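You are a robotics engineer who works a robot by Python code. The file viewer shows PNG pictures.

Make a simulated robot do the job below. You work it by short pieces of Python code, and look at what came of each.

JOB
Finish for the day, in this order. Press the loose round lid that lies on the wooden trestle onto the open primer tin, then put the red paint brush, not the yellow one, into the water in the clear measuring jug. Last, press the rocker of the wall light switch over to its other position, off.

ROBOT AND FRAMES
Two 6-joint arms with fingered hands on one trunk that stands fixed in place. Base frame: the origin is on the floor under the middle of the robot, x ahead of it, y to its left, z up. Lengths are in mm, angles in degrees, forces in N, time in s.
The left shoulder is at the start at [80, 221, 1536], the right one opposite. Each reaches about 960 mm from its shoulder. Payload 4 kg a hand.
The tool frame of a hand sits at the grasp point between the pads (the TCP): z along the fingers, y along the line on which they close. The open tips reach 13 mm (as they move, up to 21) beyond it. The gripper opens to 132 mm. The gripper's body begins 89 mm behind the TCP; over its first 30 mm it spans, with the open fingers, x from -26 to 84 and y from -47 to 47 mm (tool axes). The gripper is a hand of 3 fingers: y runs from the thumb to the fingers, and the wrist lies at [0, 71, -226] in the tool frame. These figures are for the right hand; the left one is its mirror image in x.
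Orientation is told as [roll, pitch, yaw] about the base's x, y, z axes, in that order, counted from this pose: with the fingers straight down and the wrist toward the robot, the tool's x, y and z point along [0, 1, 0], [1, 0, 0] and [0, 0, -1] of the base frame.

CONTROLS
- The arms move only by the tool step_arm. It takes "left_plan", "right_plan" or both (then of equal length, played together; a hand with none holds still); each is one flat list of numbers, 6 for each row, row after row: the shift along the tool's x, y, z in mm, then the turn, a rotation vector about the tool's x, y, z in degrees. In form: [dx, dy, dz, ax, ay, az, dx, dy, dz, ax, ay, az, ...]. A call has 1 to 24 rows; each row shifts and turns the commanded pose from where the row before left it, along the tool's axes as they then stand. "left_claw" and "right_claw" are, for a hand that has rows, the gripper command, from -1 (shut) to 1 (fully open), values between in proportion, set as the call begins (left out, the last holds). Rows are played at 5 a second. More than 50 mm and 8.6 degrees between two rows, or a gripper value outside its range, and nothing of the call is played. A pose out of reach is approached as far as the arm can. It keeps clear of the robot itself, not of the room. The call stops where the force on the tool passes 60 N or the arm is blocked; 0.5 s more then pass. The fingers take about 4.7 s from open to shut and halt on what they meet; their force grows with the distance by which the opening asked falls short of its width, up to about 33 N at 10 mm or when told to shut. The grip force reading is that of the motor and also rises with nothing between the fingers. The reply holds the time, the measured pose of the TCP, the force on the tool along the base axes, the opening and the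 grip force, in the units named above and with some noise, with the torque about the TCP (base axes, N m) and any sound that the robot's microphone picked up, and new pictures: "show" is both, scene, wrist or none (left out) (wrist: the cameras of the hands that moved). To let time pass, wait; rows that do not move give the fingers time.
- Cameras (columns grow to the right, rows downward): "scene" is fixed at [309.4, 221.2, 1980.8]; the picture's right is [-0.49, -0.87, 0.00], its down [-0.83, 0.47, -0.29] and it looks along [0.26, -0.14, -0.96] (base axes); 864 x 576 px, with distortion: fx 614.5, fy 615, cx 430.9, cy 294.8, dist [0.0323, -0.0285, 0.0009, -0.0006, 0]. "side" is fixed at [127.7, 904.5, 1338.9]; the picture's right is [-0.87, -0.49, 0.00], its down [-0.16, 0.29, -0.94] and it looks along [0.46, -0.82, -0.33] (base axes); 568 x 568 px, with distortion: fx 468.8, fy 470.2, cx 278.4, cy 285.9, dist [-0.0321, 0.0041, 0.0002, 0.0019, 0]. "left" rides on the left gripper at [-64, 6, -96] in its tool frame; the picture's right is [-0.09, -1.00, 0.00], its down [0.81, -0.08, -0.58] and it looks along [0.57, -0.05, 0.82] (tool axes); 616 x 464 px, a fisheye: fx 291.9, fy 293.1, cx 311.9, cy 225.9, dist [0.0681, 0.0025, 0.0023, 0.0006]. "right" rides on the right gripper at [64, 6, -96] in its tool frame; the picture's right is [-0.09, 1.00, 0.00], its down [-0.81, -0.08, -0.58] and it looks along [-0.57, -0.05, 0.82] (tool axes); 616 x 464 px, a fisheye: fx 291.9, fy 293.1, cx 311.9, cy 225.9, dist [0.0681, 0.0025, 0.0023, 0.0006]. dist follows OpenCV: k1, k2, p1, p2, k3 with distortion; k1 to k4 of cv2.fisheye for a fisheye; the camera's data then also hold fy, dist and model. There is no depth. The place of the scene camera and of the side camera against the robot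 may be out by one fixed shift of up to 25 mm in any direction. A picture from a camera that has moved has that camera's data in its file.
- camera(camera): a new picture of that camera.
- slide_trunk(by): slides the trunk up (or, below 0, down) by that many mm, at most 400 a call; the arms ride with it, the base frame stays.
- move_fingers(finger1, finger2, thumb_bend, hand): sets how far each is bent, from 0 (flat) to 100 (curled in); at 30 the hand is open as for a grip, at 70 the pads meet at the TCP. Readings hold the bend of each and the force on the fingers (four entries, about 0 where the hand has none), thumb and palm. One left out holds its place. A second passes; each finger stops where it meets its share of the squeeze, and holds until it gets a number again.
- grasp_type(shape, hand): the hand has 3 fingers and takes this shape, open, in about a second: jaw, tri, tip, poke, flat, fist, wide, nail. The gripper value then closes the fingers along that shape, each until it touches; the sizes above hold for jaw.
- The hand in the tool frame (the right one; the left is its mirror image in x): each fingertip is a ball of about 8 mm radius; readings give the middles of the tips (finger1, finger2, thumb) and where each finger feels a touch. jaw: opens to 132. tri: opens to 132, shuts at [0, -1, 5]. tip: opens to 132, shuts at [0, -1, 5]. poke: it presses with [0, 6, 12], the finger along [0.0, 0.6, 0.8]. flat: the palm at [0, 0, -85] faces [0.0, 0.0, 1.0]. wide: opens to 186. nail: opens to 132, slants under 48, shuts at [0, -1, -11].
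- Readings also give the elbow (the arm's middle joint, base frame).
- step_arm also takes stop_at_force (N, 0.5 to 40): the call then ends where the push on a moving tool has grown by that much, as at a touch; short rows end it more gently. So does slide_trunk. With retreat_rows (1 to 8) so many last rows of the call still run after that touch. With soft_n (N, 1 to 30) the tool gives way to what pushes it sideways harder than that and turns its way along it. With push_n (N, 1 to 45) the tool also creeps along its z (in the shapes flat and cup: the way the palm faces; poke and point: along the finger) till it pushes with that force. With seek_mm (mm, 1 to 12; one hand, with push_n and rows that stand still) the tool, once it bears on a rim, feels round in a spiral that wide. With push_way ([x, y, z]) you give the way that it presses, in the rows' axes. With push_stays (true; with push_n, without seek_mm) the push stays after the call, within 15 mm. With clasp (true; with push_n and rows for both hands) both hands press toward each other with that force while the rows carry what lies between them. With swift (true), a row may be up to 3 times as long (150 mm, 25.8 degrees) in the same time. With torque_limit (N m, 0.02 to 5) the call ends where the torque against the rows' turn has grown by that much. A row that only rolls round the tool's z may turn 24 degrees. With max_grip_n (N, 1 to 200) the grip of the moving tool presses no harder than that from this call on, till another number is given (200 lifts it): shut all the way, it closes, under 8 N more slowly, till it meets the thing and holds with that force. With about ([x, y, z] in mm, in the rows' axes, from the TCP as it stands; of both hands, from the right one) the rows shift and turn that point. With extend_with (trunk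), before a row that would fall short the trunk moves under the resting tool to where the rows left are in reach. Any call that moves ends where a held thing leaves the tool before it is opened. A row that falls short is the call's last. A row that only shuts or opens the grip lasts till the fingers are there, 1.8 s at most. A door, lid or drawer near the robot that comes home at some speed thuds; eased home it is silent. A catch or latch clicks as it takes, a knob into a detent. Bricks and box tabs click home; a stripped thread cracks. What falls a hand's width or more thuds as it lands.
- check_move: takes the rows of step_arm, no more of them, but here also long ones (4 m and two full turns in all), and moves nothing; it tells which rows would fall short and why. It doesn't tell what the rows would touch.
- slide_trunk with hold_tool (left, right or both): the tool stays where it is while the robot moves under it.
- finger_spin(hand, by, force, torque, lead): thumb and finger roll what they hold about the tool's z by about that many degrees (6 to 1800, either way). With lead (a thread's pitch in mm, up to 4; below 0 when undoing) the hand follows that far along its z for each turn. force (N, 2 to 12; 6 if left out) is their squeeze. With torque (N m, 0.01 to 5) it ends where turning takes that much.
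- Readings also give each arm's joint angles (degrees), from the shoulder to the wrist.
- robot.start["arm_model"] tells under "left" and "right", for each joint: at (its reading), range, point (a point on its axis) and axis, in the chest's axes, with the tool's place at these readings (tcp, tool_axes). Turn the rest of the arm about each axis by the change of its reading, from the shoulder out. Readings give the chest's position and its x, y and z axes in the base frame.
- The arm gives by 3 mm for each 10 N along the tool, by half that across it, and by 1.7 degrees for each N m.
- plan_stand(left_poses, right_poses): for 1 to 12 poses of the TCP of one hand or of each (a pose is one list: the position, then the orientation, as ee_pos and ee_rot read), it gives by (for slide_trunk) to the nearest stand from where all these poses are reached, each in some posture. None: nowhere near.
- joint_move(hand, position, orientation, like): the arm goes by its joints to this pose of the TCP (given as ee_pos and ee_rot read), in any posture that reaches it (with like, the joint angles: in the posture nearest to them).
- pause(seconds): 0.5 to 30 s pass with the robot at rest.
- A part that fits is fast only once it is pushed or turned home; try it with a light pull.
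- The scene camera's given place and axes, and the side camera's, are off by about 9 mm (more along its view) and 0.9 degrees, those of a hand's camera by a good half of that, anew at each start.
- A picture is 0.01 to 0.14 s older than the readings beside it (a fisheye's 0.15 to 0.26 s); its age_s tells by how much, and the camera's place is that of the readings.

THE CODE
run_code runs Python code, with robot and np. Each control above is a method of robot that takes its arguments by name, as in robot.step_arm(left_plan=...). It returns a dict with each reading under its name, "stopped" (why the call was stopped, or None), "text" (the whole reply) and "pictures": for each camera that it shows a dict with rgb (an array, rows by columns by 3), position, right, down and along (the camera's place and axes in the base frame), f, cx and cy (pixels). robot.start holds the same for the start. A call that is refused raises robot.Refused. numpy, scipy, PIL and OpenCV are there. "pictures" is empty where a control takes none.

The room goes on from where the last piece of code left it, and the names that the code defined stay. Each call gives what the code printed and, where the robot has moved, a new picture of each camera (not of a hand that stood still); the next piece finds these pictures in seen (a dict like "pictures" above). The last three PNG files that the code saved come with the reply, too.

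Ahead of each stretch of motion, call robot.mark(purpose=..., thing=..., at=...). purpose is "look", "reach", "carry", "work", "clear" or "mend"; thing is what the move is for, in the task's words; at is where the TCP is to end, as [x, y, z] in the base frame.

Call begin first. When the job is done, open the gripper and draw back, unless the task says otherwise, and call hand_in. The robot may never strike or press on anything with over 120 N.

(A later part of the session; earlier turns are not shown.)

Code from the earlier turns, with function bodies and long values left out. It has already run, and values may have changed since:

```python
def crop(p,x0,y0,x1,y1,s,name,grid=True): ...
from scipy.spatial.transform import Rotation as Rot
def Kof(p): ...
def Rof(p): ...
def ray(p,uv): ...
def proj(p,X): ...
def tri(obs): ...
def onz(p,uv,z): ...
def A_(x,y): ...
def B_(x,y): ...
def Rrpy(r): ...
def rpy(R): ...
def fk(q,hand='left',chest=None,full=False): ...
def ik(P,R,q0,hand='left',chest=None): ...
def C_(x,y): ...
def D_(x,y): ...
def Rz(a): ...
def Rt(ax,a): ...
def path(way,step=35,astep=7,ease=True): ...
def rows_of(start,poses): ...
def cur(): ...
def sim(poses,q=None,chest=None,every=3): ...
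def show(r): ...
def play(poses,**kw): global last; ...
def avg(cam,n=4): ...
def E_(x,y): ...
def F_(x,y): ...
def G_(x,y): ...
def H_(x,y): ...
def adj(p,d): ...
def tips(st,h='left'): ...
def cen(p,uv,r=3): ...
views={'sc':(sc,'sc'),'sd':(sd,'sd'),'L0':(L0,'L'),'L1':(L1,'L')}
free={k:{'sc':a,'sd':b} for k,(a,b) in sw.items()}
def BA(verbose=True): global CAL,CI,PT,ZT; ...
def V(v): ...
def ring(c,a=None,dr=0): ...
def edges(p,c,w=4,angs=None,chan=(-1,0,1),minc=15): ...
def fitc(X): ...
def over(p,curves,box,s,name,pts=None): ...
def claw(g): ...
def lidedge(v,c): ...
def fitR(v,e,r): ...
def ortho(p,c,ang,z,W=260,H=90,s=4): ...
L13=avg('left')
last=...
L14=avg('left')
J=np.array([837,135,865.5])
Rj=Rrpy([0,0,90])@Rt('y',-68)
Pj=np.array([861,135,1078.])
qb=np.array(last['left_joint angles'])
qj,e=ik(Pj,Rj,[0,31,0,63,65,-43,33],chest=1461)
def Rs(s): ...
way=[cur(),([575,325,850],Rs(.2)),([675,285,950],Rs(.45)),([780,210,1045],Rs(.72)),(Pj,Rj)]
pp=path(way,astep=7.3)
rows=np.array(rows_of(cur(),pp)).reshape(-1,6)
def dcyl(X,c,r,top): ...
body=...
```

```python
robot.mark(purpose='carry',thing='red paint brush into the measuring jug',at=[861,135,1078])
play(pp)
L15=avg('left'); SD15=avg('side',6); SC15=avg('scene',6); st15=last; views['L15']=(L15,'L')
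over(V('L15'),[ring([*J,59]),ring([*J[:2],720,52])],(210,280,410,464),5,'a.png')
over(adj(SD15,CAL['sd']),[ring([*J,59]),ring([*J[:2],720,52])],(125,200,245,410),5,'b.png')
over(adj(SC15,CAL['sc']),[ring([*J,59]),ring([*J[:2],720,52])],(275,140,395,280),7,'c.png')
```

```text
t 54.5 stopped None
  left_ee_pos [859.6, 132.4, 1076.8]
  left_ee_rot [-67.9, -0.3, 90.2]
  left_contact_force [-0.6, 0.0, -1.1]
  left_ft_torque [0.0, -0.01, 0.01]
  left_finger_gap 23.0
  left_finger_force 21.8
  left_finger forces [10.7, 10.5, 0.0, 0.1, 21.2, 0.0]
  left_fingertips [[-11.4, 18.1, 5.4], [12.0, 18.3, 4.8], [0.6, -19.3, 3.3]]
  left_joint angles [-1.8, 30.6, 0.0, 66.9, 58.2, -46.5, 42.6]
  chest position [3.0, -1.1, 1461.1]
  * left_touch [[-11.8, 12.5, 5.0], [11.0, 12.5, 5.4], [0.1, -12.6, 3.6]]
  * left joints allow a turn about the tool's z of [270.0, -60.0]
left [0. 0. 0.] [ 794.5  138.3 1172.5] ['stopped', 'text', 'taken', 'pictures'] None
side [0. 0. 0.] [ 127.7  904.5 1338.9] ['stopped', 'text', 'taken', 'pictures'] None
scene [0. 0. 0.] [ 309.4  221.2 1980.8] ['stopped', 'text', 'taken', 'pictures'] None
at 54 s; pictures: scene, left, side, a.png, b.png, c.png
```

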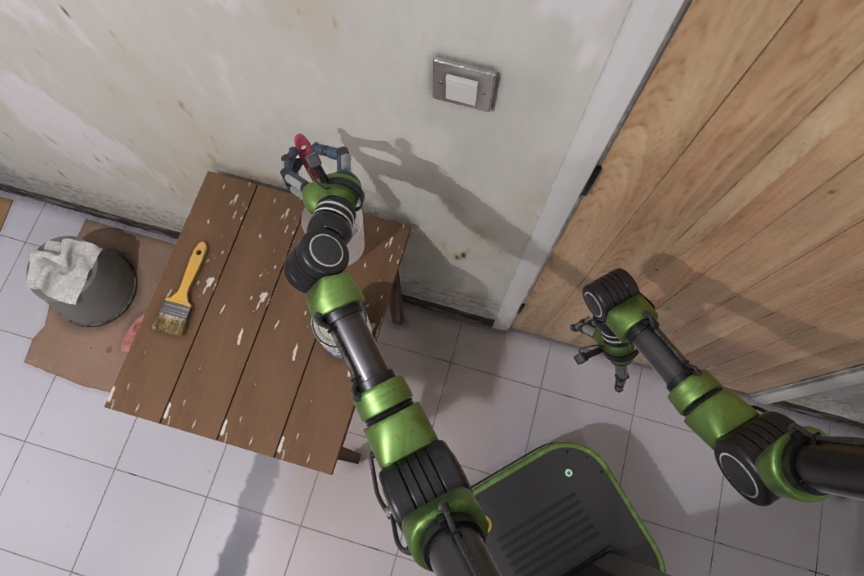

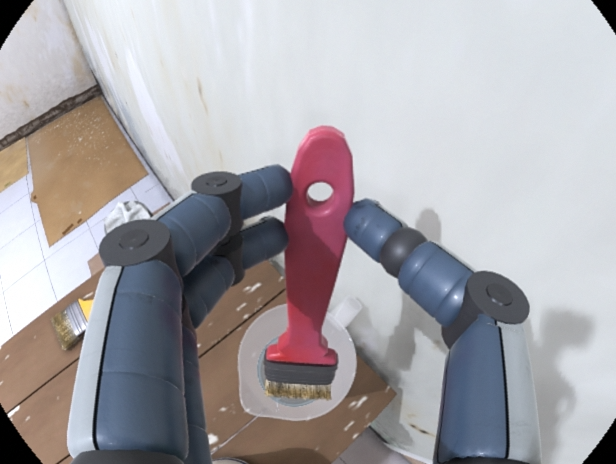

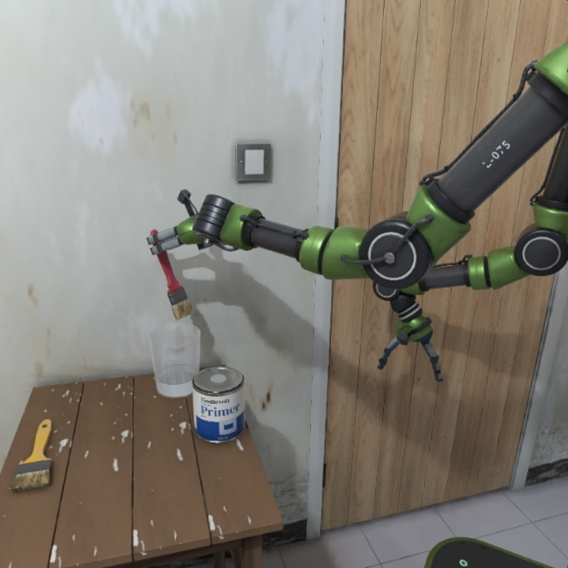

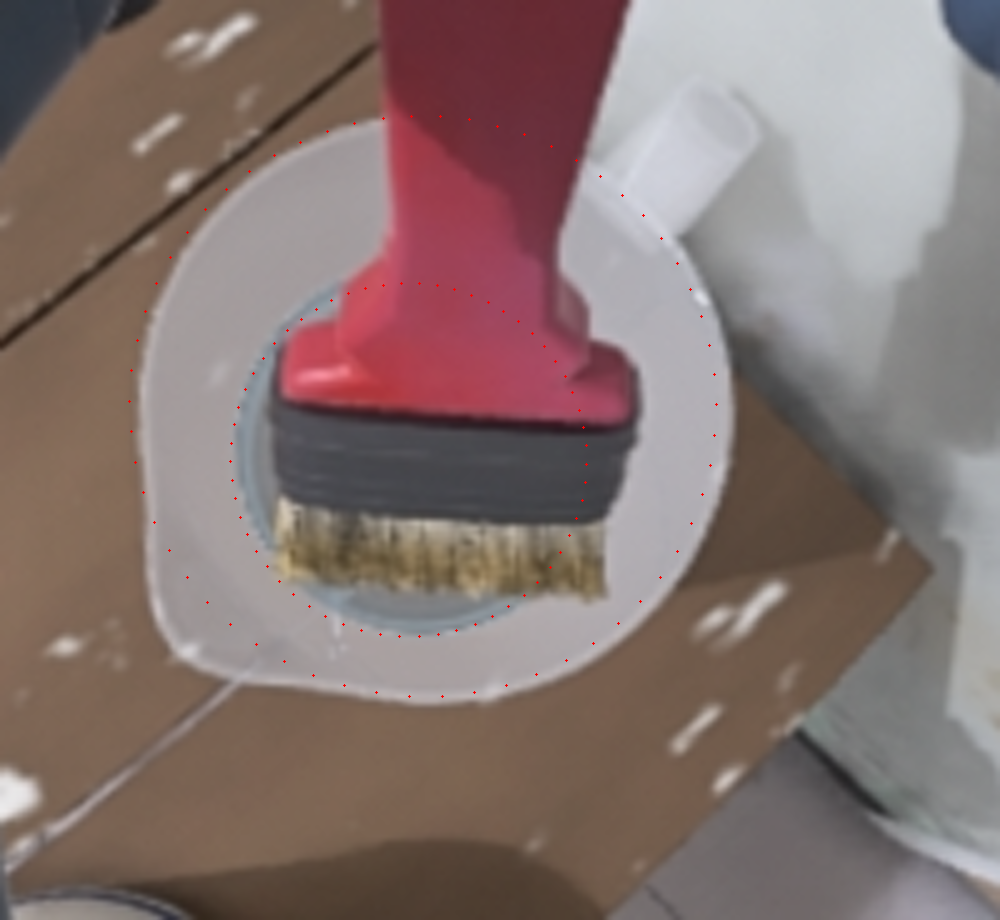

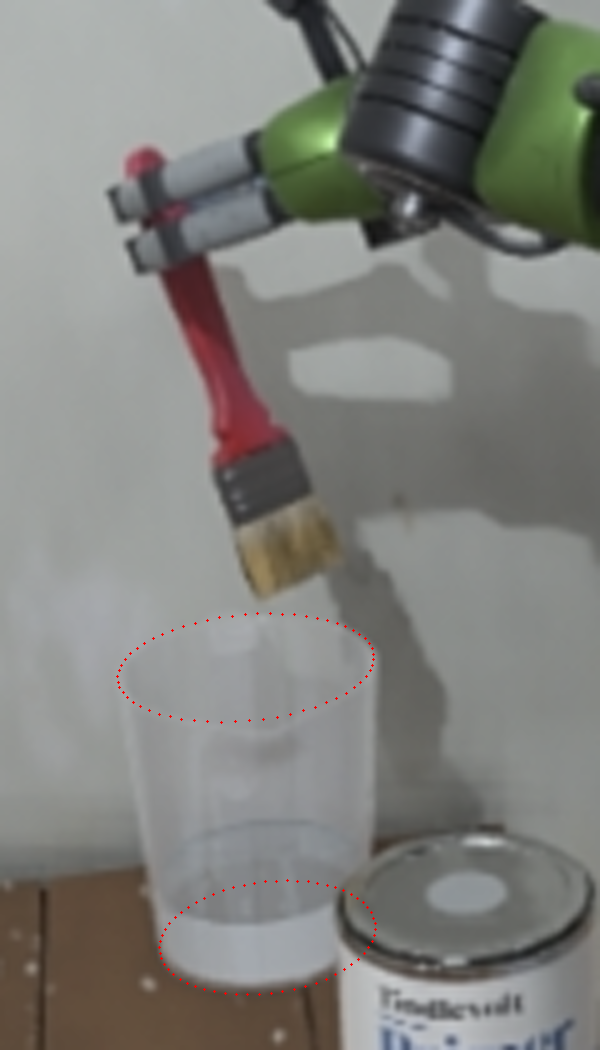

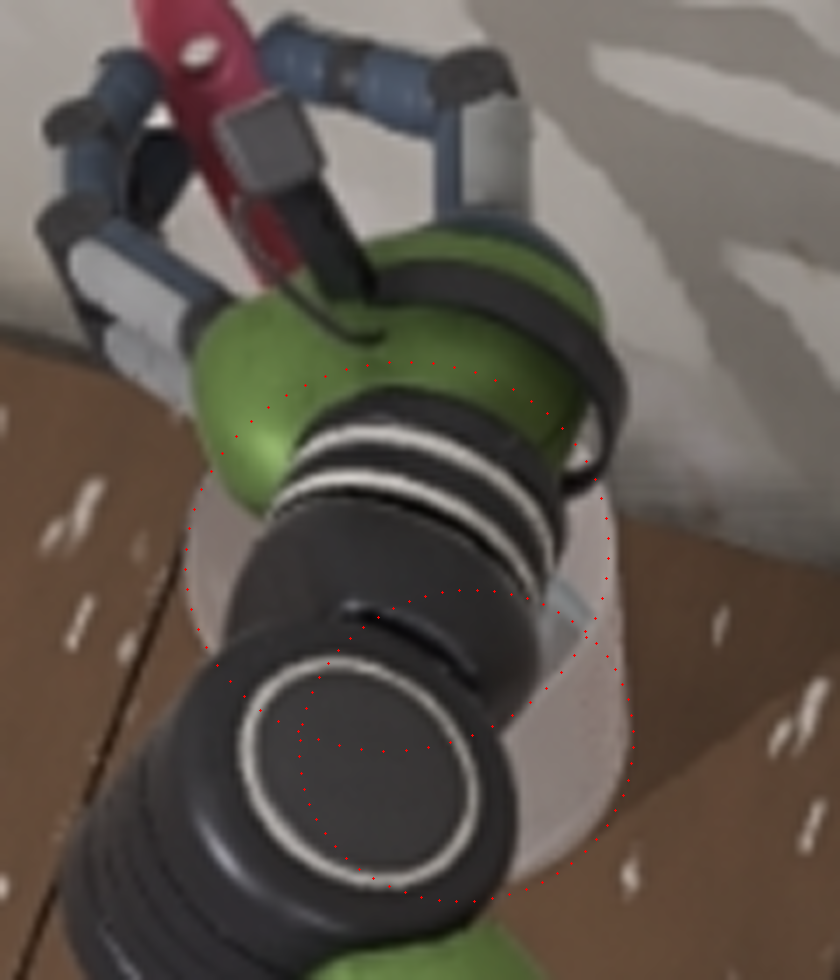

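```python
tip=tri([(adj(SD15,CAL['sd']),(125+302/5-.5,200+580/5-.5)),(V('L15'),(298,397))]); print(tip)
jr=np.array([(138,400),(150,310),(200,218),(290,148),(380,117),(685,240),(735,400),(715,520),(640,630),(540,688),(430,705)])/5+[209.5,279.5]
jc=fitc(onz(V('L15'),jr,865.5))[0]; print(jc)
assert np.linalg.norm(tip[0][:2]-jc[:2])<42
Pend=np.array([jc[0]+30,jc[1]+0.5,885.])
robot.mark(purpose='carry',thing='red paint brush into the measuring jug',at=[float(x) for x in Pend])
P,R=cur()
play([(np.array([P[0]*.6+Pend[0]*.4,Pend[1],1068]),Rj),(np.array([Pend[0],Pend[1],1052]),Rj),(np.array([Pend[0],Pend[1],1040]),Rj)])
last=robot.slide_trunk(by=-125); show(last)
L16=avg('left'); SD16=avg('side',6)
crop(SD16,125,270,265,420,7,'b.png',False)
```

```text
(array([800.02, 132.74, 916.05]), [1.3, 1.3])
[836.92 132.24  60.51]
t 55.5 stopped None
  left_ee_pos [867.5, 134.4, 1041.9]
  left_ee_rot [-68.2, 0.3, 89.7]
  left_contact_force [0.7, -0.3, -0.7]
  left_ft_torque [-0.02, -0.07, 0.03]
  left_finger_gap 23.0
  left_finger_force 22.0
  left_finger forces [10.7, 10.5, 0.1, 0.0, 21.2, 0.0]
  left_fingertips [[-11.4, 18.1, 5.4], [12.0, 18.3, 4.8], [0.6, -19.3, 3.3]]
  left_joint angles [-1.4, 32.5, 0.0, 57.4, 66.1, -43.5, 32.3]
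  chest position [2.9, -1.0, 1461.1]
  * left_touch [[-11.9, 12.7, 4.6], [11.1, 12.8, 5.3], [0.5, -12.7, 2.7]]
  * left joints allow a turn about the tool's z of [270.0, -70.0]
t 57.7 stopped None
  left_ee_pos [867.3, 135.5, 917.3]
  left_ee_rot [-68.0, 0.2, 89.7]
  left_contact_force [0.8, -0.1, -0.1]
  left_ft_torque [0.01, 0.0, 0.02]
  left_finger_gap 22.7
  left_finger_force 21.7
  left_finger forces [10.4, 10.4, 0.0, 0.0, 20.7, 0.1]
  left_fingertips [[-11.4, 18.1, 5.4], [12.0, 18.3, 4.8], [0.6, -19.3, 3.3]]
  left_joint angles [-1.3, 32.5, 0.0, 57.5, 65.9, -43.6, 32.5]
  chest position [3.3, 1.4, 1336.0]
  * left_touch [[-12.1, 13.1, 4.8], [10.4, 11.9, 4.7], [-0.4, -12.9, 2.9]]
left [0. 0. 0.] [ 801.3  142.7 1011.5] ['stopped', 'text', 'taken', 'pictures'] None
side [0. 0. 0.] [ 127.7  904.5 1338.9] ['stopped', 'text', 'taken', 'pictures'] None
at 58 s; pictures: scene, right, left, side, b.png
```

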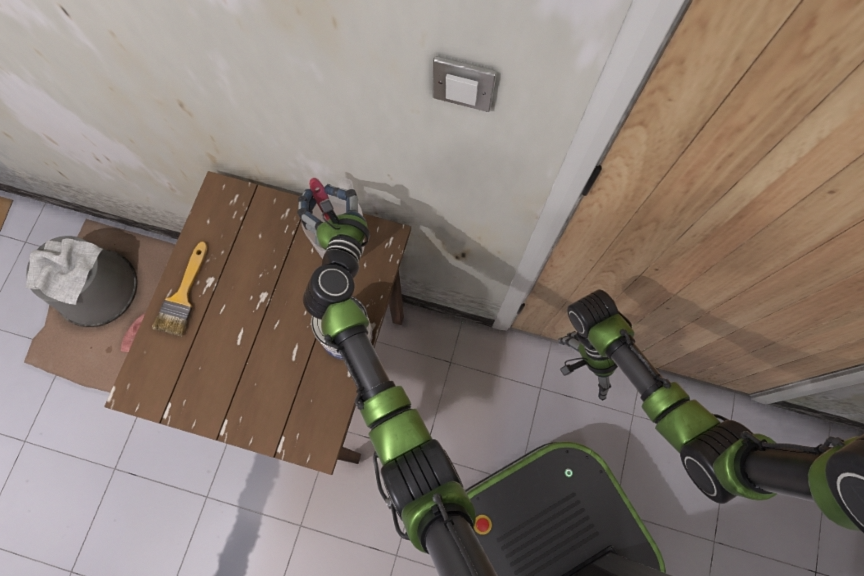

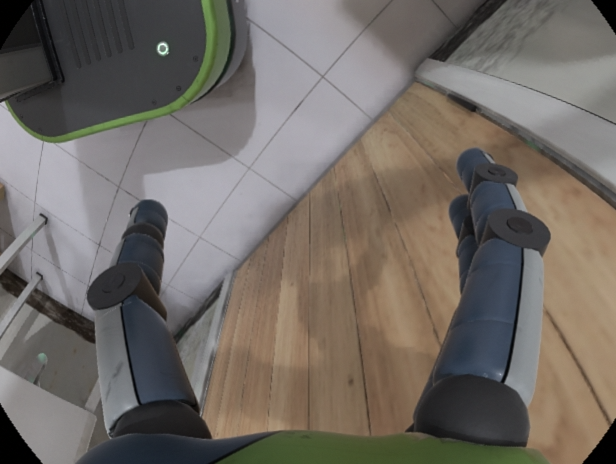

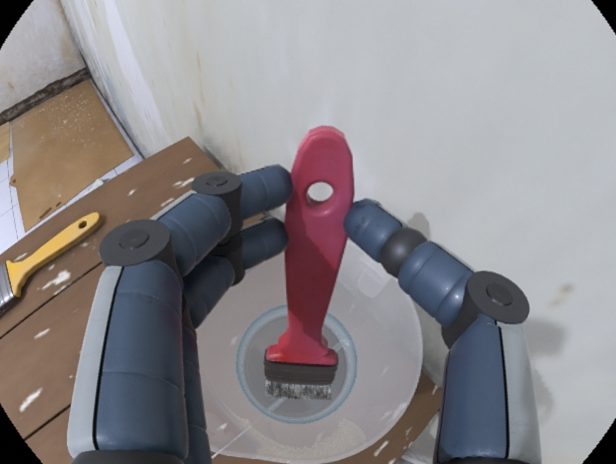

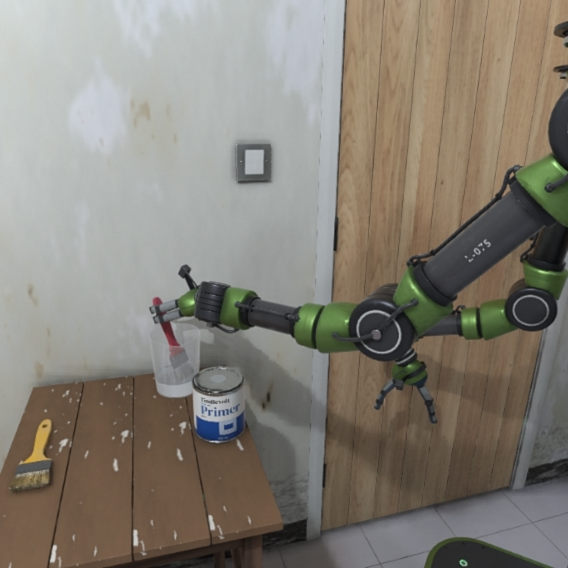

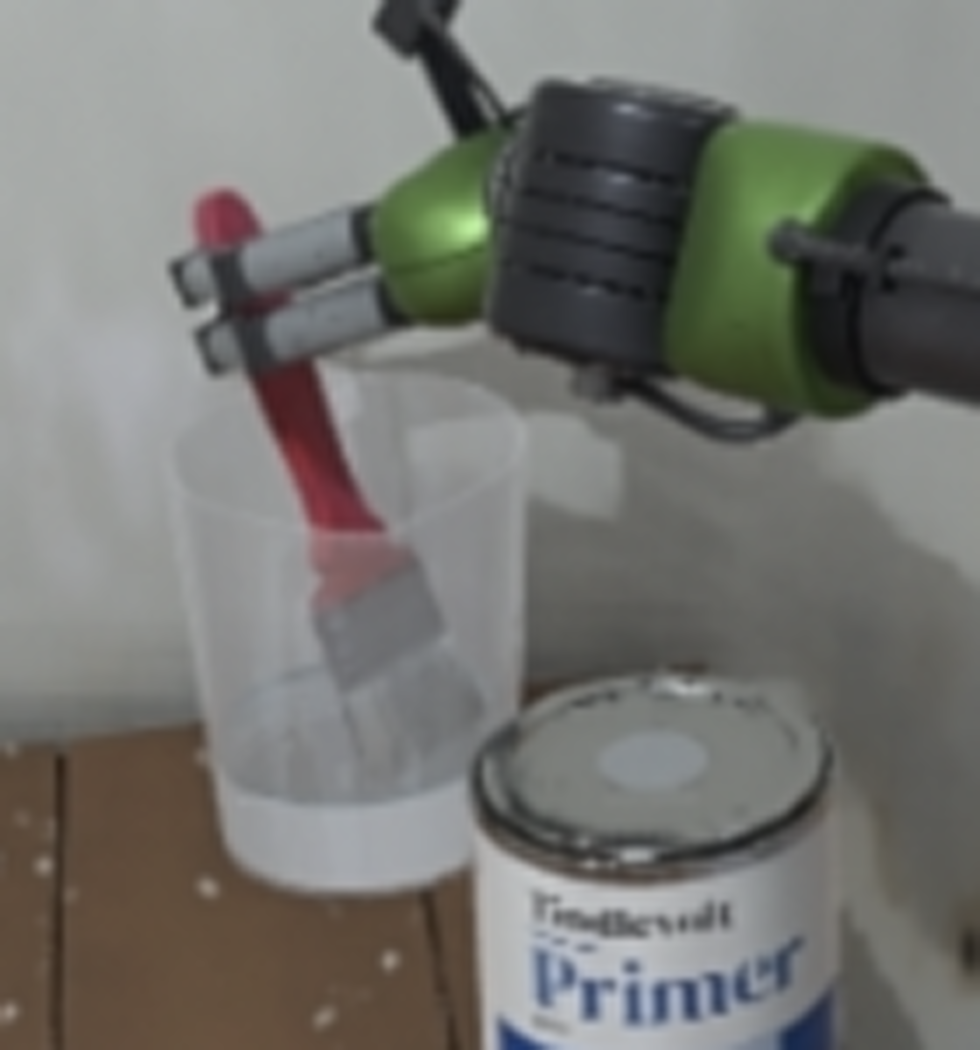

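```python
pp=[(np.array([869.5,134,906.]),Rj),(np.array([872,133,896.]),Rj)]+[(np.array([872,133,z]),Rj) for z in (892,889,887,885,883.5)]
sim(pp,every=10)
play(pp,stop_at_force=1.5)
SD17=avg('side',6); crop(SD17,125,270,265,420,7,'b.png',False)
```

```text
0 [870. 134. 906.] [ -2.  34.   0.  53.  68. -42.  29.] 
6 [872. 133. 884.] [ -2.  36.   0.  46.  74. -40.  22.] 
t 60.0 stopped stopped in row 7 (left hand): the force on the tool changed by as much as was asked; the commanded pose now lies on the row's line, as far along as the tool got
  left_ee_pos [871.9, 134.1, 887.4]
  left_ee_rot [-67.9, 0.1, 90.2]
  left_contact_force [0.7, 1.2, 0.7]
  left_ft_torque [0.01, 0.0, -0.01]
  left_finger_gap 22.8
  left_finger_force 21.9
  left_finger forces [10.0, 10.9, 0.0, 0.0, 20.9, 0.0]
  left_fingertips [[-11.4, 18.1, 5.4], [12.0, 18.3, 4.8], [0.6, -19.3, 3.3]]
  left_joint angles [-1.6, 34.7, 0.0, 48.8, 72.3, -40.6, 24.0]
  chest position [3.4, 1.4, 1336.0]
  * left_touch [[-12.5, 12.9, 5.2], [11.1, 14.1, 4.7], [0.7, -13.0, 3.4]]
  * left joints allow a turn about the tool's z of [260.0, -60.0]
  * stopped in row 7 (left hand) the force on the tool changed by as much as was asked; the commanded pose now lies on the row's line, as far along as the tool got
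side [0. 0. 0.] [ 127.7  904.5 1338.9] ['stopped', 'text', 'taken', 'pictures'] None
at 60 s; pictures: scene, left, side, b.png
```

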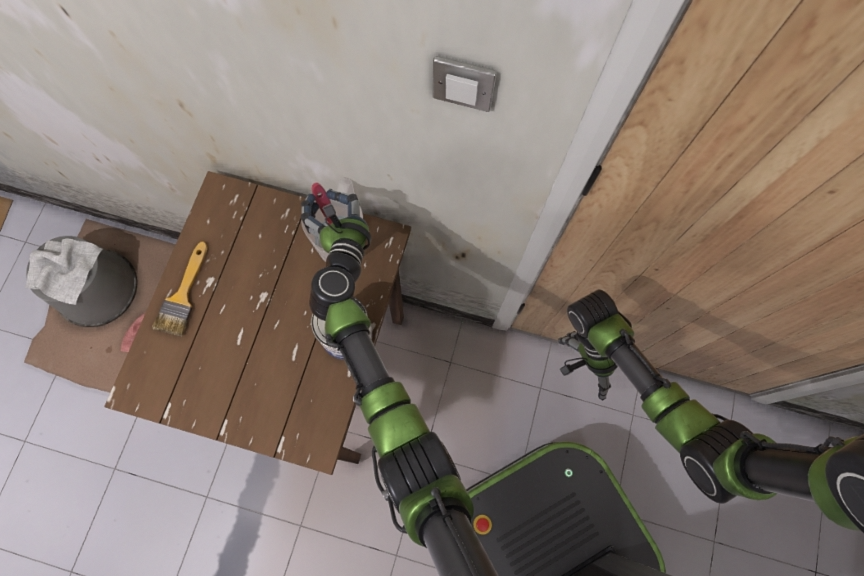

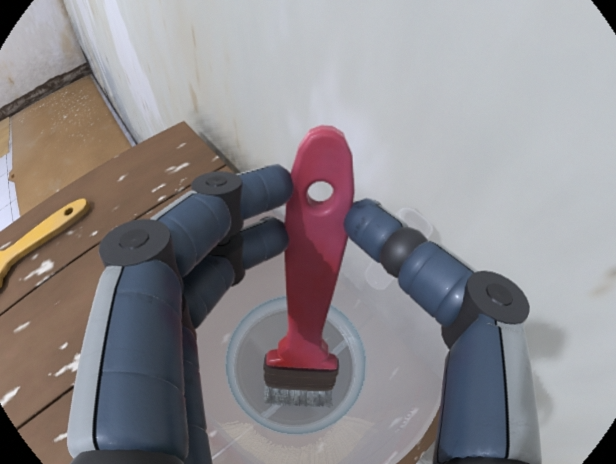

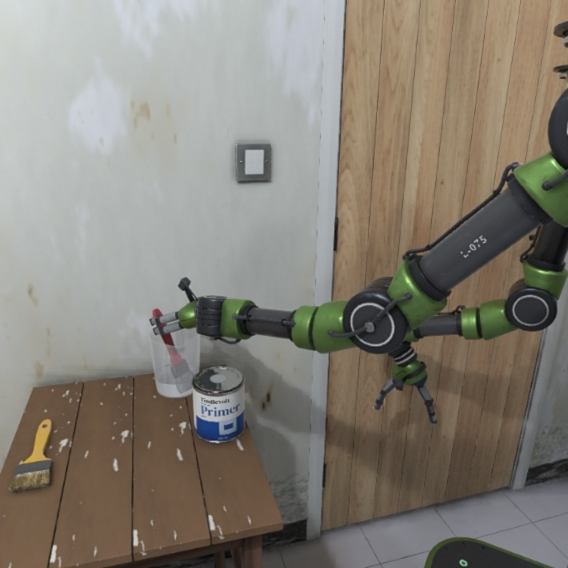

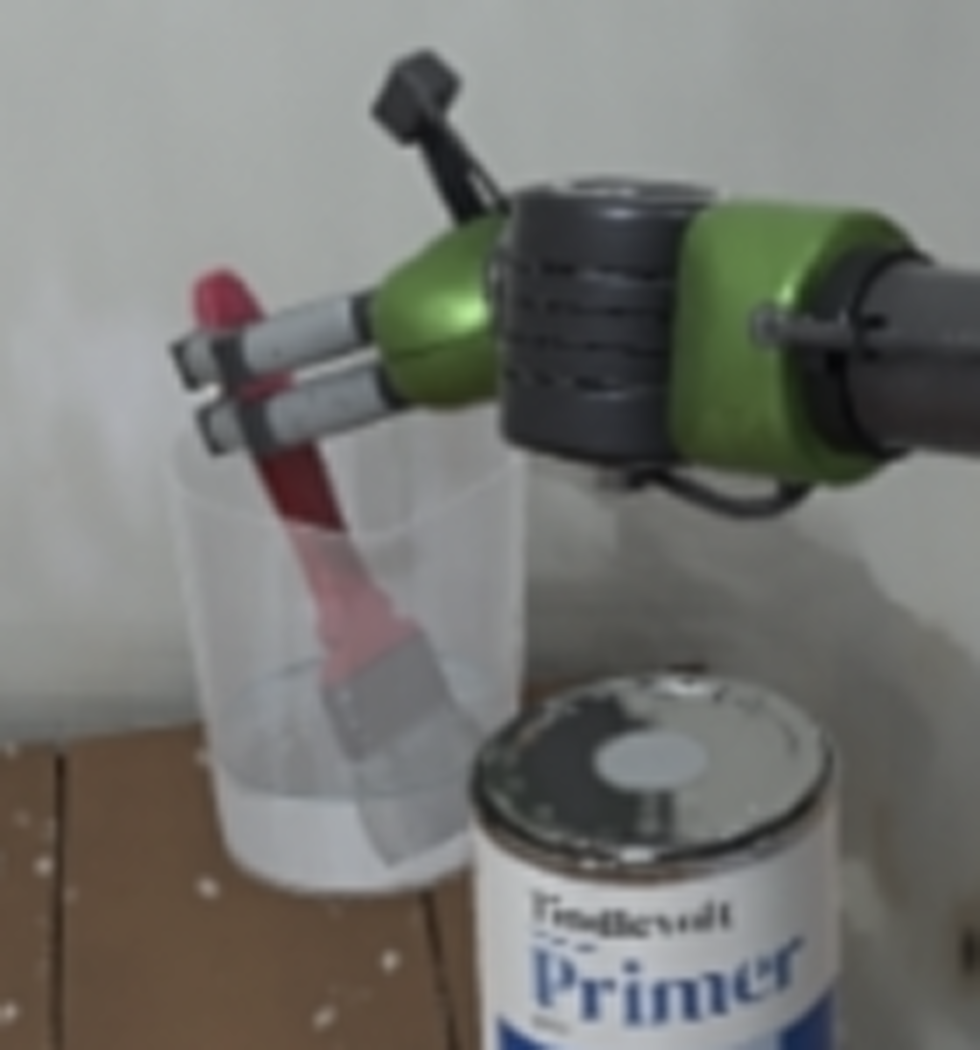

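```python
robot.mark(purpose='clear',thing='red paint brush',at=[822,133,935])
P,R=cur()
pp=[(P,R)]*4+[(P+[-5,0,3],R),(P+[-18,0,13],R),(P+[-35,0,30],R),(P+[-50,0,48],R)]
play(pp,left_claw=claw(42))
SD18=avg('side',6); crop(SD18,125,270,265,420,7,'b.png',False)
```

```text
t 62.9 stopped None
  left_ee_pos [820.6, 132.8, 935.9]
  left_ee_rot [-67.9, 0.1, 90.2]
  left_contact_force [0.1, -0.2, -0.1]
  left_ft_torque [-0.01, 0.04, -0.01]
  left_finger_gap 43.0
  left_finger_force 0.1
  left_finger forces [0.1, 0.0, 0.0, 0.0, 0.1, 0.1]
  left_fingertips [[-11.8, 28.6, 4.9], [12.5, 29.0, 5.5], [0.3, -29.8, 4.2]]
  left_joint angles [-1.8, 23.7, 0.0, 74.8, 57.8, -46.8, 43.8]
  chest position [2.4, 0.9, 1335.8]
  * left joints allow a turn about the tool's z of [270.0, -60.0]
side [0. 0. 0.] [ 127.7  904.5 1338.9] ['stopped', 'text', 'taken', 'pictures'] None
at 63 s; pictures: scene, left, side, b.png
```

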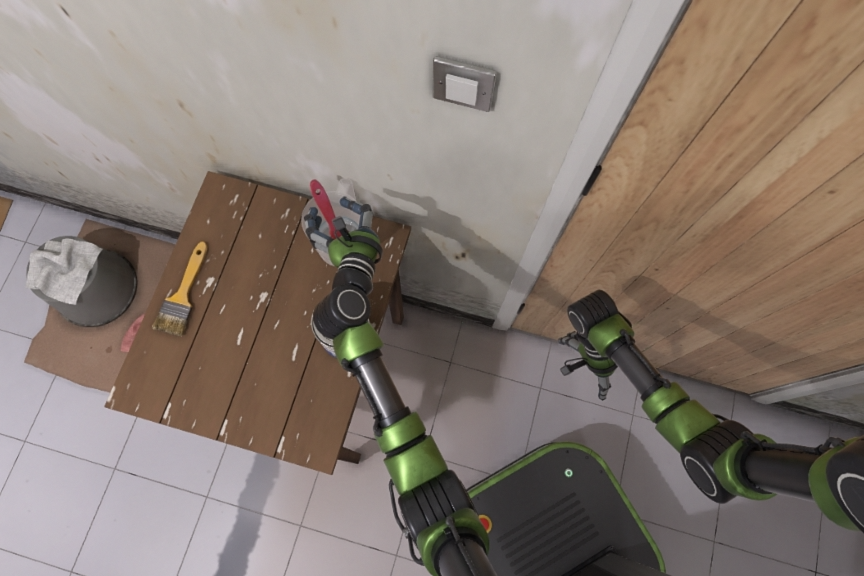

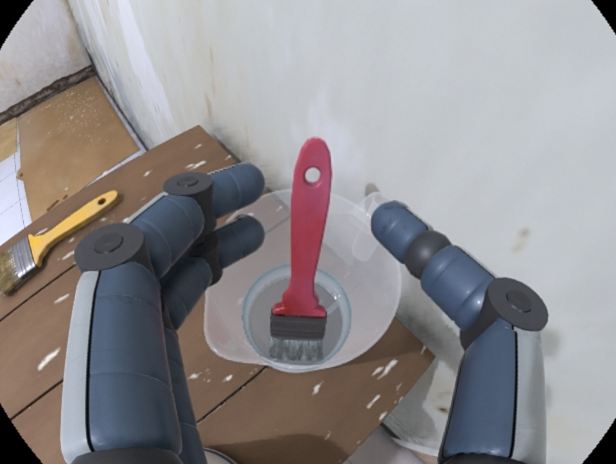

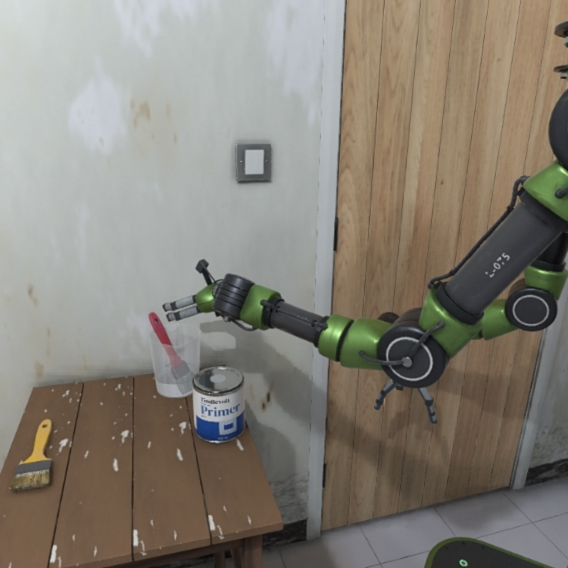

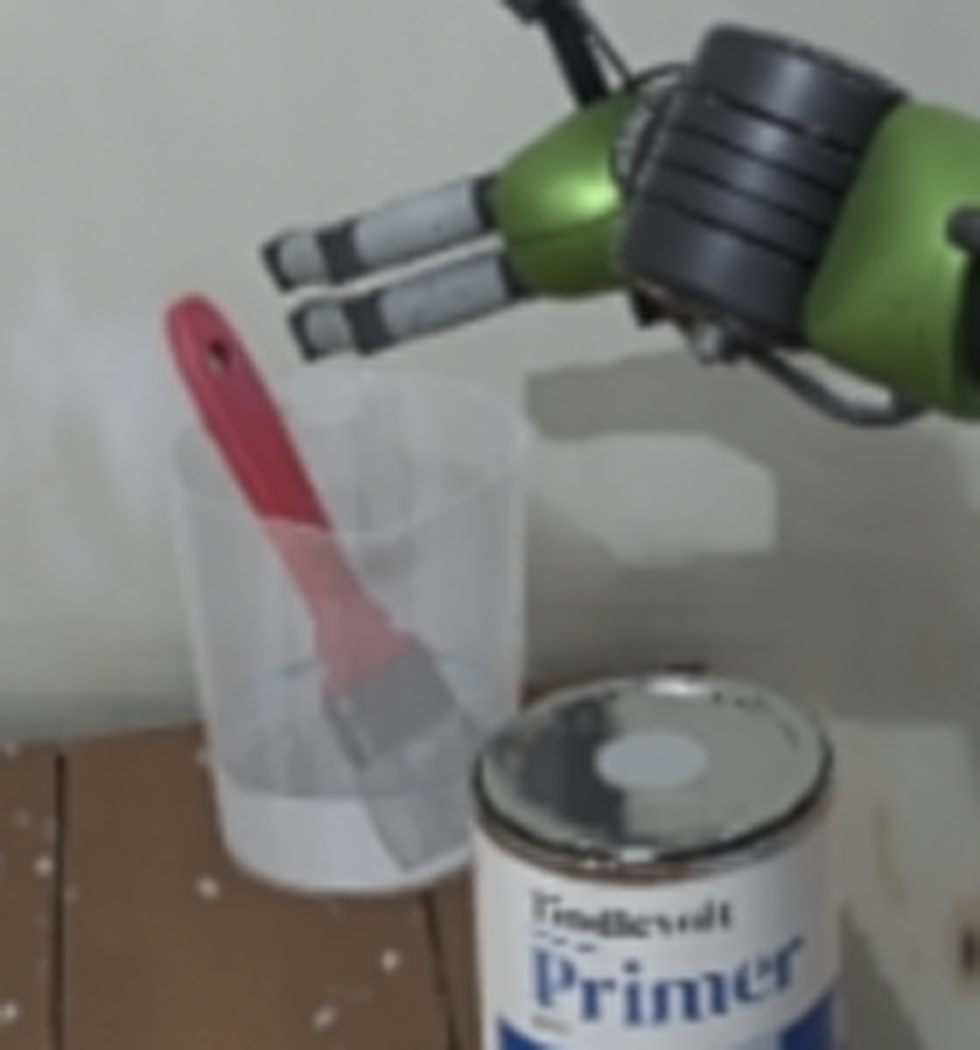

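```python
top=(PT['rTL']+PT['rTR'])/2; bot=(PT['rBL']+PT['rBR'])/2; print(top,bot,PT['pTL'],PT['pTR'],PT['pBL'],PT['pBR'])
w=(PT['pTL']+PT['pBL']-PT['pTR']-PT['pBR']); w[2]=0; w/=np.linalg.norm(w); dw=np.array([w[1],-w[0],0]); print('into wall',dw,'top proud by',(bot-top)@dw)
Tp=top+(bot-top)*0.2
Rs_=Rrpy([0,0,90-55])@Rt('y',-85); print(Rs_)
Ph=Tp-55*dw-Rs_@np.array([0,6,12.])
pp=path([cur(),([745,75,1110],Rrpy([0,0,90-27])@Rt('y',-77)),(Ph,Rs_)],step=38); sim(pp)
print(ik(Ph+70*dw,Rs_,sim(pp[-1:]),chest=1336))
cm=robot.check_move(left_plan=rows_of(cur(),pp))['text']; print(cm)
assert cm.startswith('every')
robot.mark(purpose='reach',thing='rocker of the wall light switch',at=[float(x) for x in Ph])
play(pp)
last=robot.grasp_type(shape='poke',hand='left'); show(last)
L19=avg('left'); views['L19']=(L19,'L'); crop(L19,200,60,440,300,4,'a.png')
```

```text
[ 742.67  -78.83 1270.23] [ 748.57  -83.9  1213.66] [ 782.22  -57.81 1282.97] [ 721.74 -117.68 1282.78] [ 781.77  -57.7  1199.99] [ 722.38 -118.29 1199.17]
into wall [ 0.71 -0.71  0.  ] top proud by 7.754658619935097
[[-0.05  0.82  0.57]
 [ 0.07  0.57 -0.82]
 [-1.    0.   -0.09]]
0 [814. 130. 950.] [ -2.  23.   0.  77.  58. -50.  44.] 
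3 [ 775.  106. 1036.] [  1.  22.   0.  91.  64. -67.  44.] 
6 [ 741.   69. 1122.] [  2.  26.   0.  98.  72. -80.  45.] 
9 [ 712.   17. 1202.] [  0.  33.   0.  98.  82. -89.  46.] 
12 [ 693.  -35. 1260.] [ -3.  40.   0.  94.  88. -94.  47.] 
0 [ 693.  -35. 1260.] [ -3.  40.   0.  94.  88. -94.  47.] 
(array([ -7.84,  46.81,   0.  ,  79.6 ,  85.3 , -90.07,  39.72]), np.float64(1.5158119905323921e-13))
every row is in reach
left fingertips at the last pose, as now bent (base frame): [[720.0, -23.0, 1270.0], [719.0, -21.0, 1247.0], [670.0, -55.0, 1258.0]]
t 66.0 stopped None
  left_ee_pos [690.5, -35.1, 1257.5]
  left_ee_rot [-84.9, -0.2, 35.0]
  left_contact_force [-0.1, 0.1, 0.3]
  left_ft_torque [0.0, -0.02, 0.01]
  left_finger_gap 43.0
  left_finger_force 0.2
  left_finger forces [0.1, 0.0, 0.1, 0.0, 0.0, 0.0]
  left_fingertips [[-11.8, 28.6, 4.9], [12.5, 29.0, 5.5], [0.3, -29.8, 4.2]]
  left_joint angles [-3.2, 39.0, 0.0, 95.1, 88.4, -94.0, 47.1]
  chest position [2.9, -0.1, 1335.5]
  * left joints allow a turn about the tool's z of [230.0, -110.0]
t 67.6 stopped None
  left_ee_pos [690.4, -35.1, 1257.6]
  left_ee_rot [-85.0, -0.2, 35.0]
  left_contact_force [0.1, -0.9, 0.4]
  left_ft_torque [0.0, -0.01, 0.03]
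  left_finger_gap 0.0
  left_finger_force 0.1
  left_finger forces [0.0, 0.1, 0.1, 0.0, 0.0, 0.1]
  left_fingertips [[-12.0, 12.5, -22.5], [11.9, 14.9, -21.0], [0.3, 24.6, -14.2]]
  left_joint angles [-3.2, 39.0, 0.0, 95.1, 88.4, -94.0, 47.0]
  chest position [2.8, -0.1, 1335.5]
left [0. 0. 0.] [ 646.    43.7 1330.3] ['stopped', 'text', 'taken', 'pictures'] None
at 68 s; pictures: scene, left, side, a.png
```

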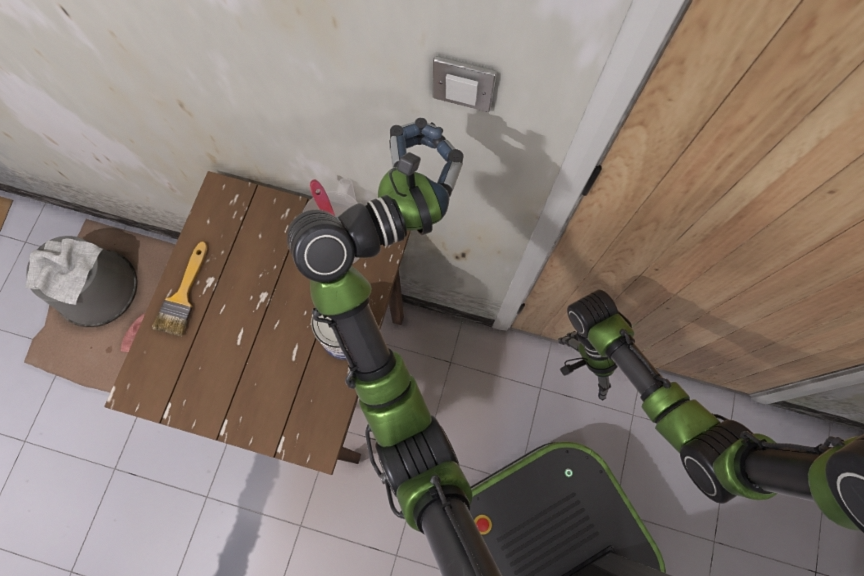

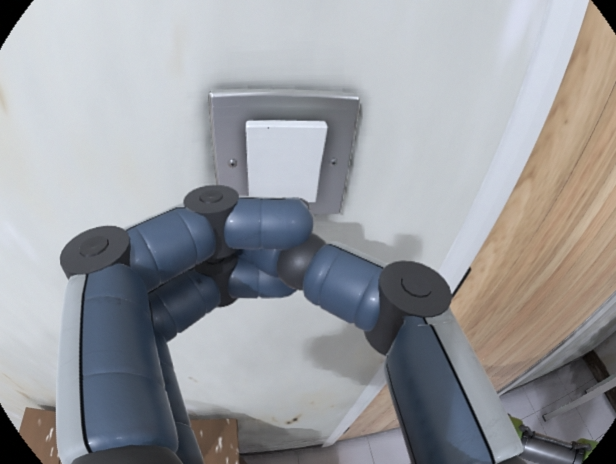

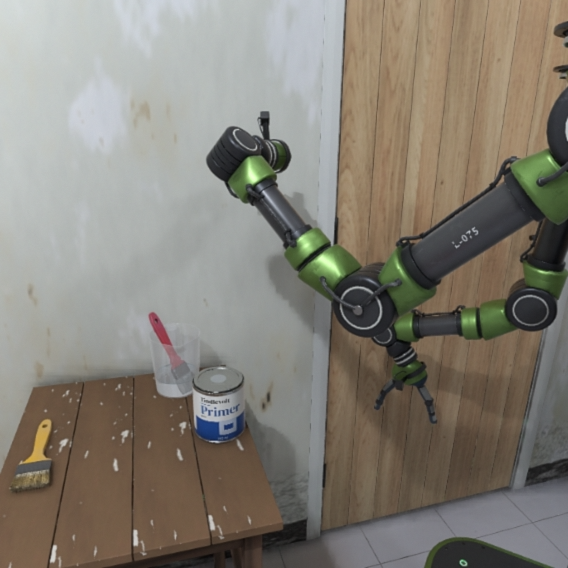

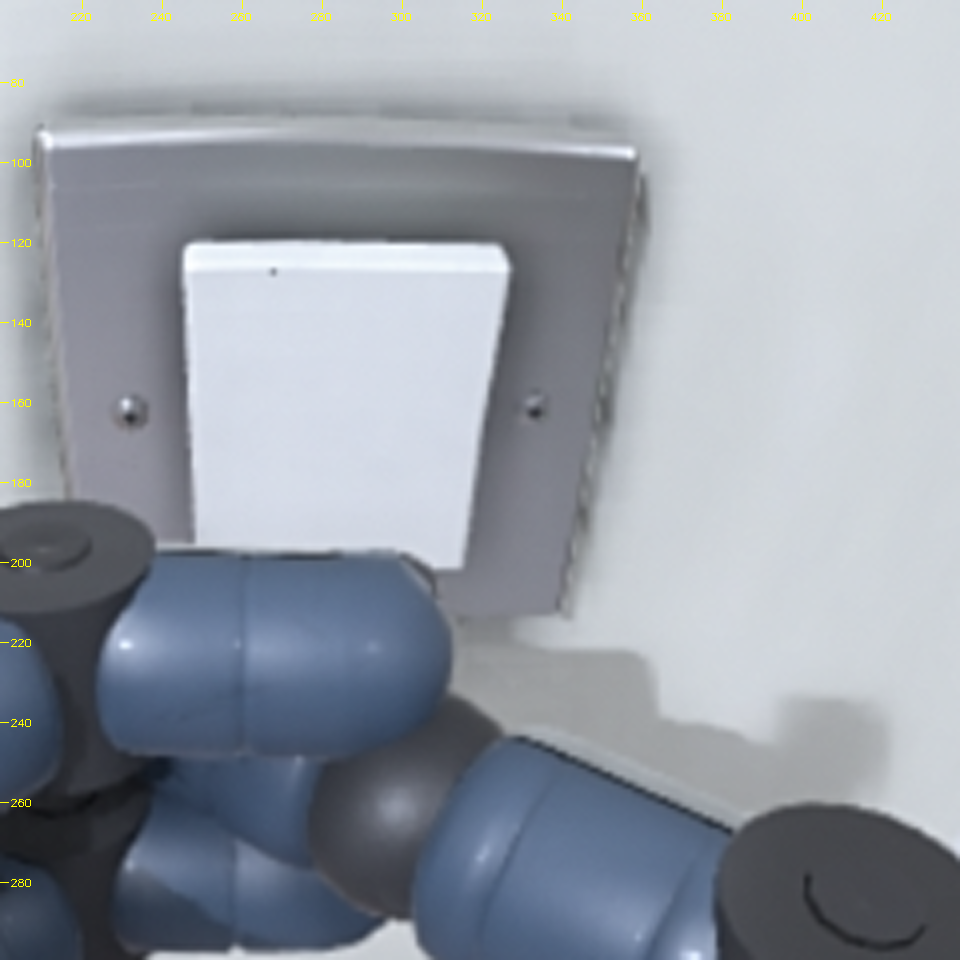

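```python
print(last['text'][:600])
last=robot.pause(seconds=0.5); print(last['text'][:600])
def K_(x,y): return (200+x/4-.5,60+y/4-.5)
for k,u in dict(scrL=K_(130,411),scrR=K_(535,406),rTL=K_(184,268),rTR=K_(511,272),rBR=K_(462,568),pTL=K_(40,146),pTR=K_(638,158),pBR=K_(563,615)).items():
    print(k,proj(V('L19'),PT[k])-u); free[k]['L19']=u
BA()
for k in ['scrL','scrR','rTL','rTR','rBL','rBR']: print(k,PT[k])
SC19=avg('scene',6); crop(SC19,370,40,520,220,6,'b.png')
```

```text
t: 67.6
left_ee_pos: [690.4, -35.1, 1257.6]
left_ee_rot: [-85.0, -0.2, 35.0]
left_contact_force: [0.1, -0.9, 0.4]
left_ft_torque: [0.0, -0.01, 0.03]
left_finger_gap: 0.0
left_finger_force: 0.1
left_shape: poke
left_bend: [75.0, 74.0, 80.0]
left_finger forces: [0.0, 0.1, 0.1, 0.0, 0.0, 0.1]
left_fingertips: [[-12.0, 12.5, -22.5], [11.9, 14.9, -21.0], [0.3, 24.6, -14.2]]
left_joint angles: [-3.2, 39.0, 0.0, 95.1, 88.4, -94.0, 47.0]
left_elbow: [346.0, 204.8, 1067.8]
right_ee_pos: [361.8, -221.7, 601.1]
right_ee_rot: [0.0, 0.1, 0.0]
right_contact_force: [0.5, 1.0, 0.7]
right_ft_torque: [0.01, 0.0
t: 68.1
left_ee_pos: [690.5, -35.1, 1257.6]
left_ee_rot: [-85.0, -0.2, 35.0]
left_contact_force: [0.0, 0.2, -0.5]
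left_mean force: [0.11, 0.07, 0.34]
left_ft_torque: [0.0, 0.0, 0.01]
left_finger_gap: 0.0
left_finger_force: 0.1
left_shape: poke
left_bend: [75.0, 74.0, 85.0]
left_finger forces: [0.1, 0.1, 0.0, 0.1, 0.0, 0.0]
left_fingertips: [[-12.6, 13.6, -22.3], [12.2, 15.2, -22.9], [0.2, 24.5, -17.1]]
left_joint angles: [-3.2, 39.0, 0.0, 95.1, 88.4, -94.0, 47.0]
left_elbow: [346.0, 204.8, 1067.8]
right_ee_pos: [361.8, -221.7, 601.1]
right_ee_rot: [0.0, 0.1, 0.0]
right_contact_force: [0.1, -0.
scrL [ 5.59 -1.01]
scrR [4.1  0.32]
rTL [ 7.03 -1.34]
rTR [ 6.98 -0.37]
rBR [3.91 0.44]
pTL [ 5.54 -0.15]
pTR [5.68 1.89]
pBR [ 2.43 -0.71]
circ lid sc -0.04 0.31
circ lid sd -0.28 0.46
circ lid L1 0.41 0.58
circ lid L2 -0.24 0.64
circ lid L3 0.15 0.24
circ tin L7 -0.14 0.77
circ tin sc 0.16 0.87
circ tin L1 -0.21 1.95
circ tin sd 0.17 1.37
{'sc': array([  2.55, -10.51,   5.79,  -0.26,   0.48,  -0.56]), 'sd': array([-2.15, -5.39, 20.76, -0.33, -0.01, -0.51]), 'L': array([-3.83, -1.48,  5.42,  0.04,  0.44, -0.05])} table 719.6122917031532 {'lid': array([688.76, 377.68, 723.51,  49.56]), 'tin': array([654.91, 214.36, 833.92,  54.39])}
c3 sd [ 0.49 -1.55]
c2 sd [ 0.47 -1.43]
dot L1 [1.28 0.8 ]
c1 L1 [-2.27 -1.92]
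dot L2 [-2.45 -0.79]
known L1 [0.98 2.35]
known L1 [-1.17  2.33]
known L2 [-3.   -0.42]
known L2 [-2.79  0.02]
known L2 [-3.15  0.6 ]
scrL [ 774.3   -61.83 1243.24]
scrR [ 730.05 -106.24 1243.46]
rTL [ 760.85  -61.17 1269.81]
rTR [ 729.15  -92.43 1269.88]
rBL [ 765.97  -66.8  1213.75]
rBR [ 734.3   -97.26 1214.38]
scene [0. 0. 0.] [ 309.4  221.2 1980.8] ['stopped', 'text', 'taken', 'pictures'] None
at 68 s; pictures: scene, side, b.png
```

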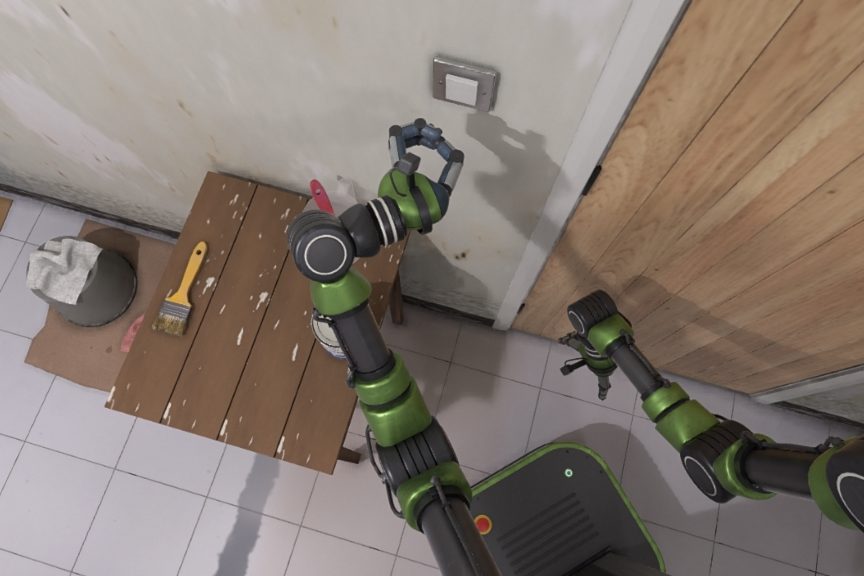

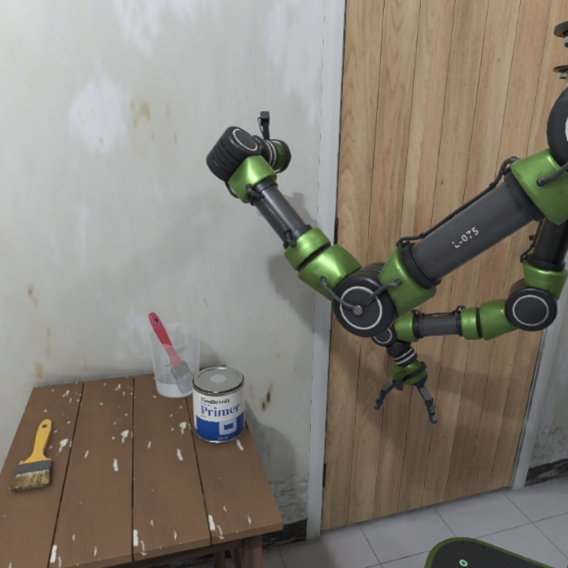

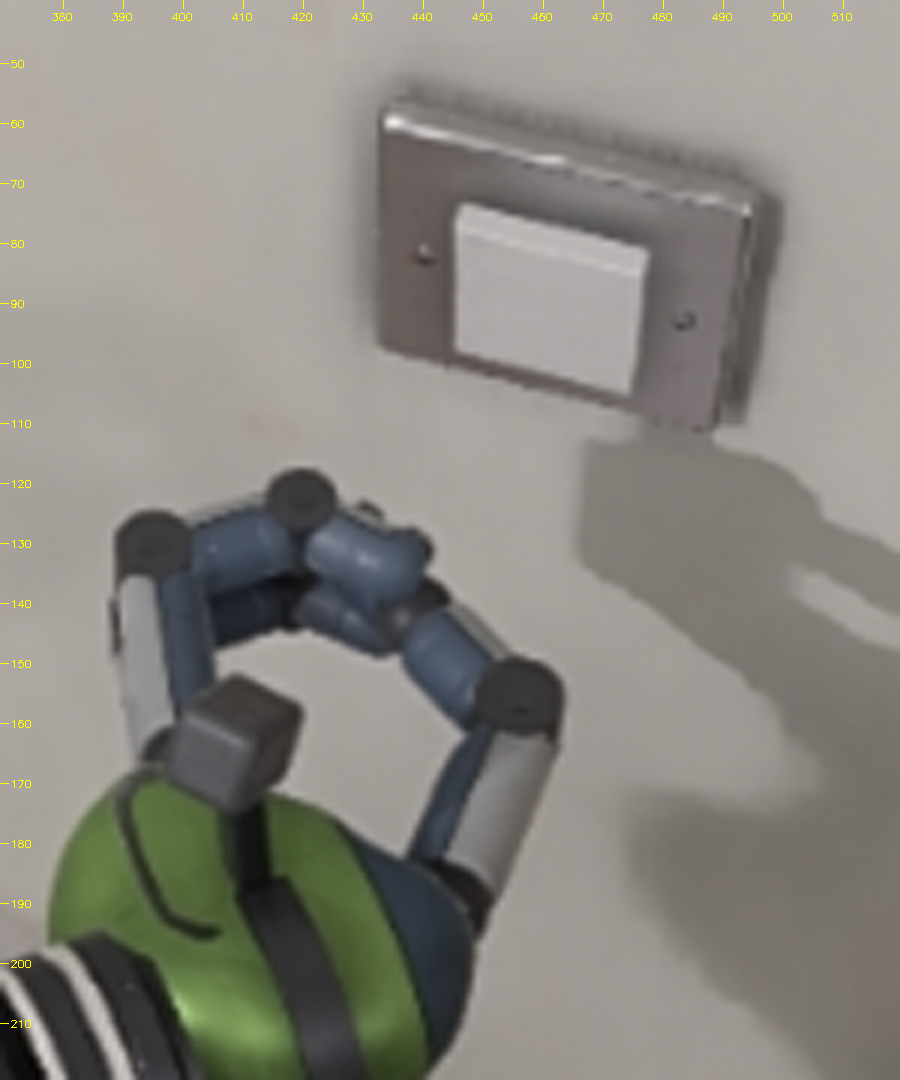

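```python
last=robot.move_fingers(thumb_bend=69,hand='left'); show(last); print(last['left_bend'],last['left_shape'])
SC20=avg('scene',4); crop(SC20,370,40,520,220,6,'b.png')
```

```text
t 69.6 stopped None
  left_ee_pos [690.5, -35.1, 1257.6]
  left_ee_rot [-85.0, -0.2, 35.0]
  left_contact_force [-0.2, -0.3, -0.5]
  left_ft_torque [-0.01, -0.03, -0.01]
  left_finger_gap 2.2
  left_finger_force 0.1
  left_finger forces [0.1, 0.0, 0.1, 0.1, 0.1, 0.0]
  left_fingertips [[-12.3, 13.5, -24.1], [11.3, 13.9, -24.4], [-0.3, 23.6, -18.0]]
  left_joint angles [-3.2, 39.0, 0.0, 95.1, 88.4, -94.0, 47.0]
  chest position [2.8, -0.1, 1335.5]
  * left_mean force [-0.04, -0.12, 0.22]
  * right_mean force [-0.05, -0.14, 0.19]
[76.0, 75.0, 90.0] fingers
scene [0. 0. 0.] [ 309.4  221.2 1980.8] ['stopped', 'text', 'taken', 'pictures'] None
at 70 s; pictures: scene, side, b.png
```

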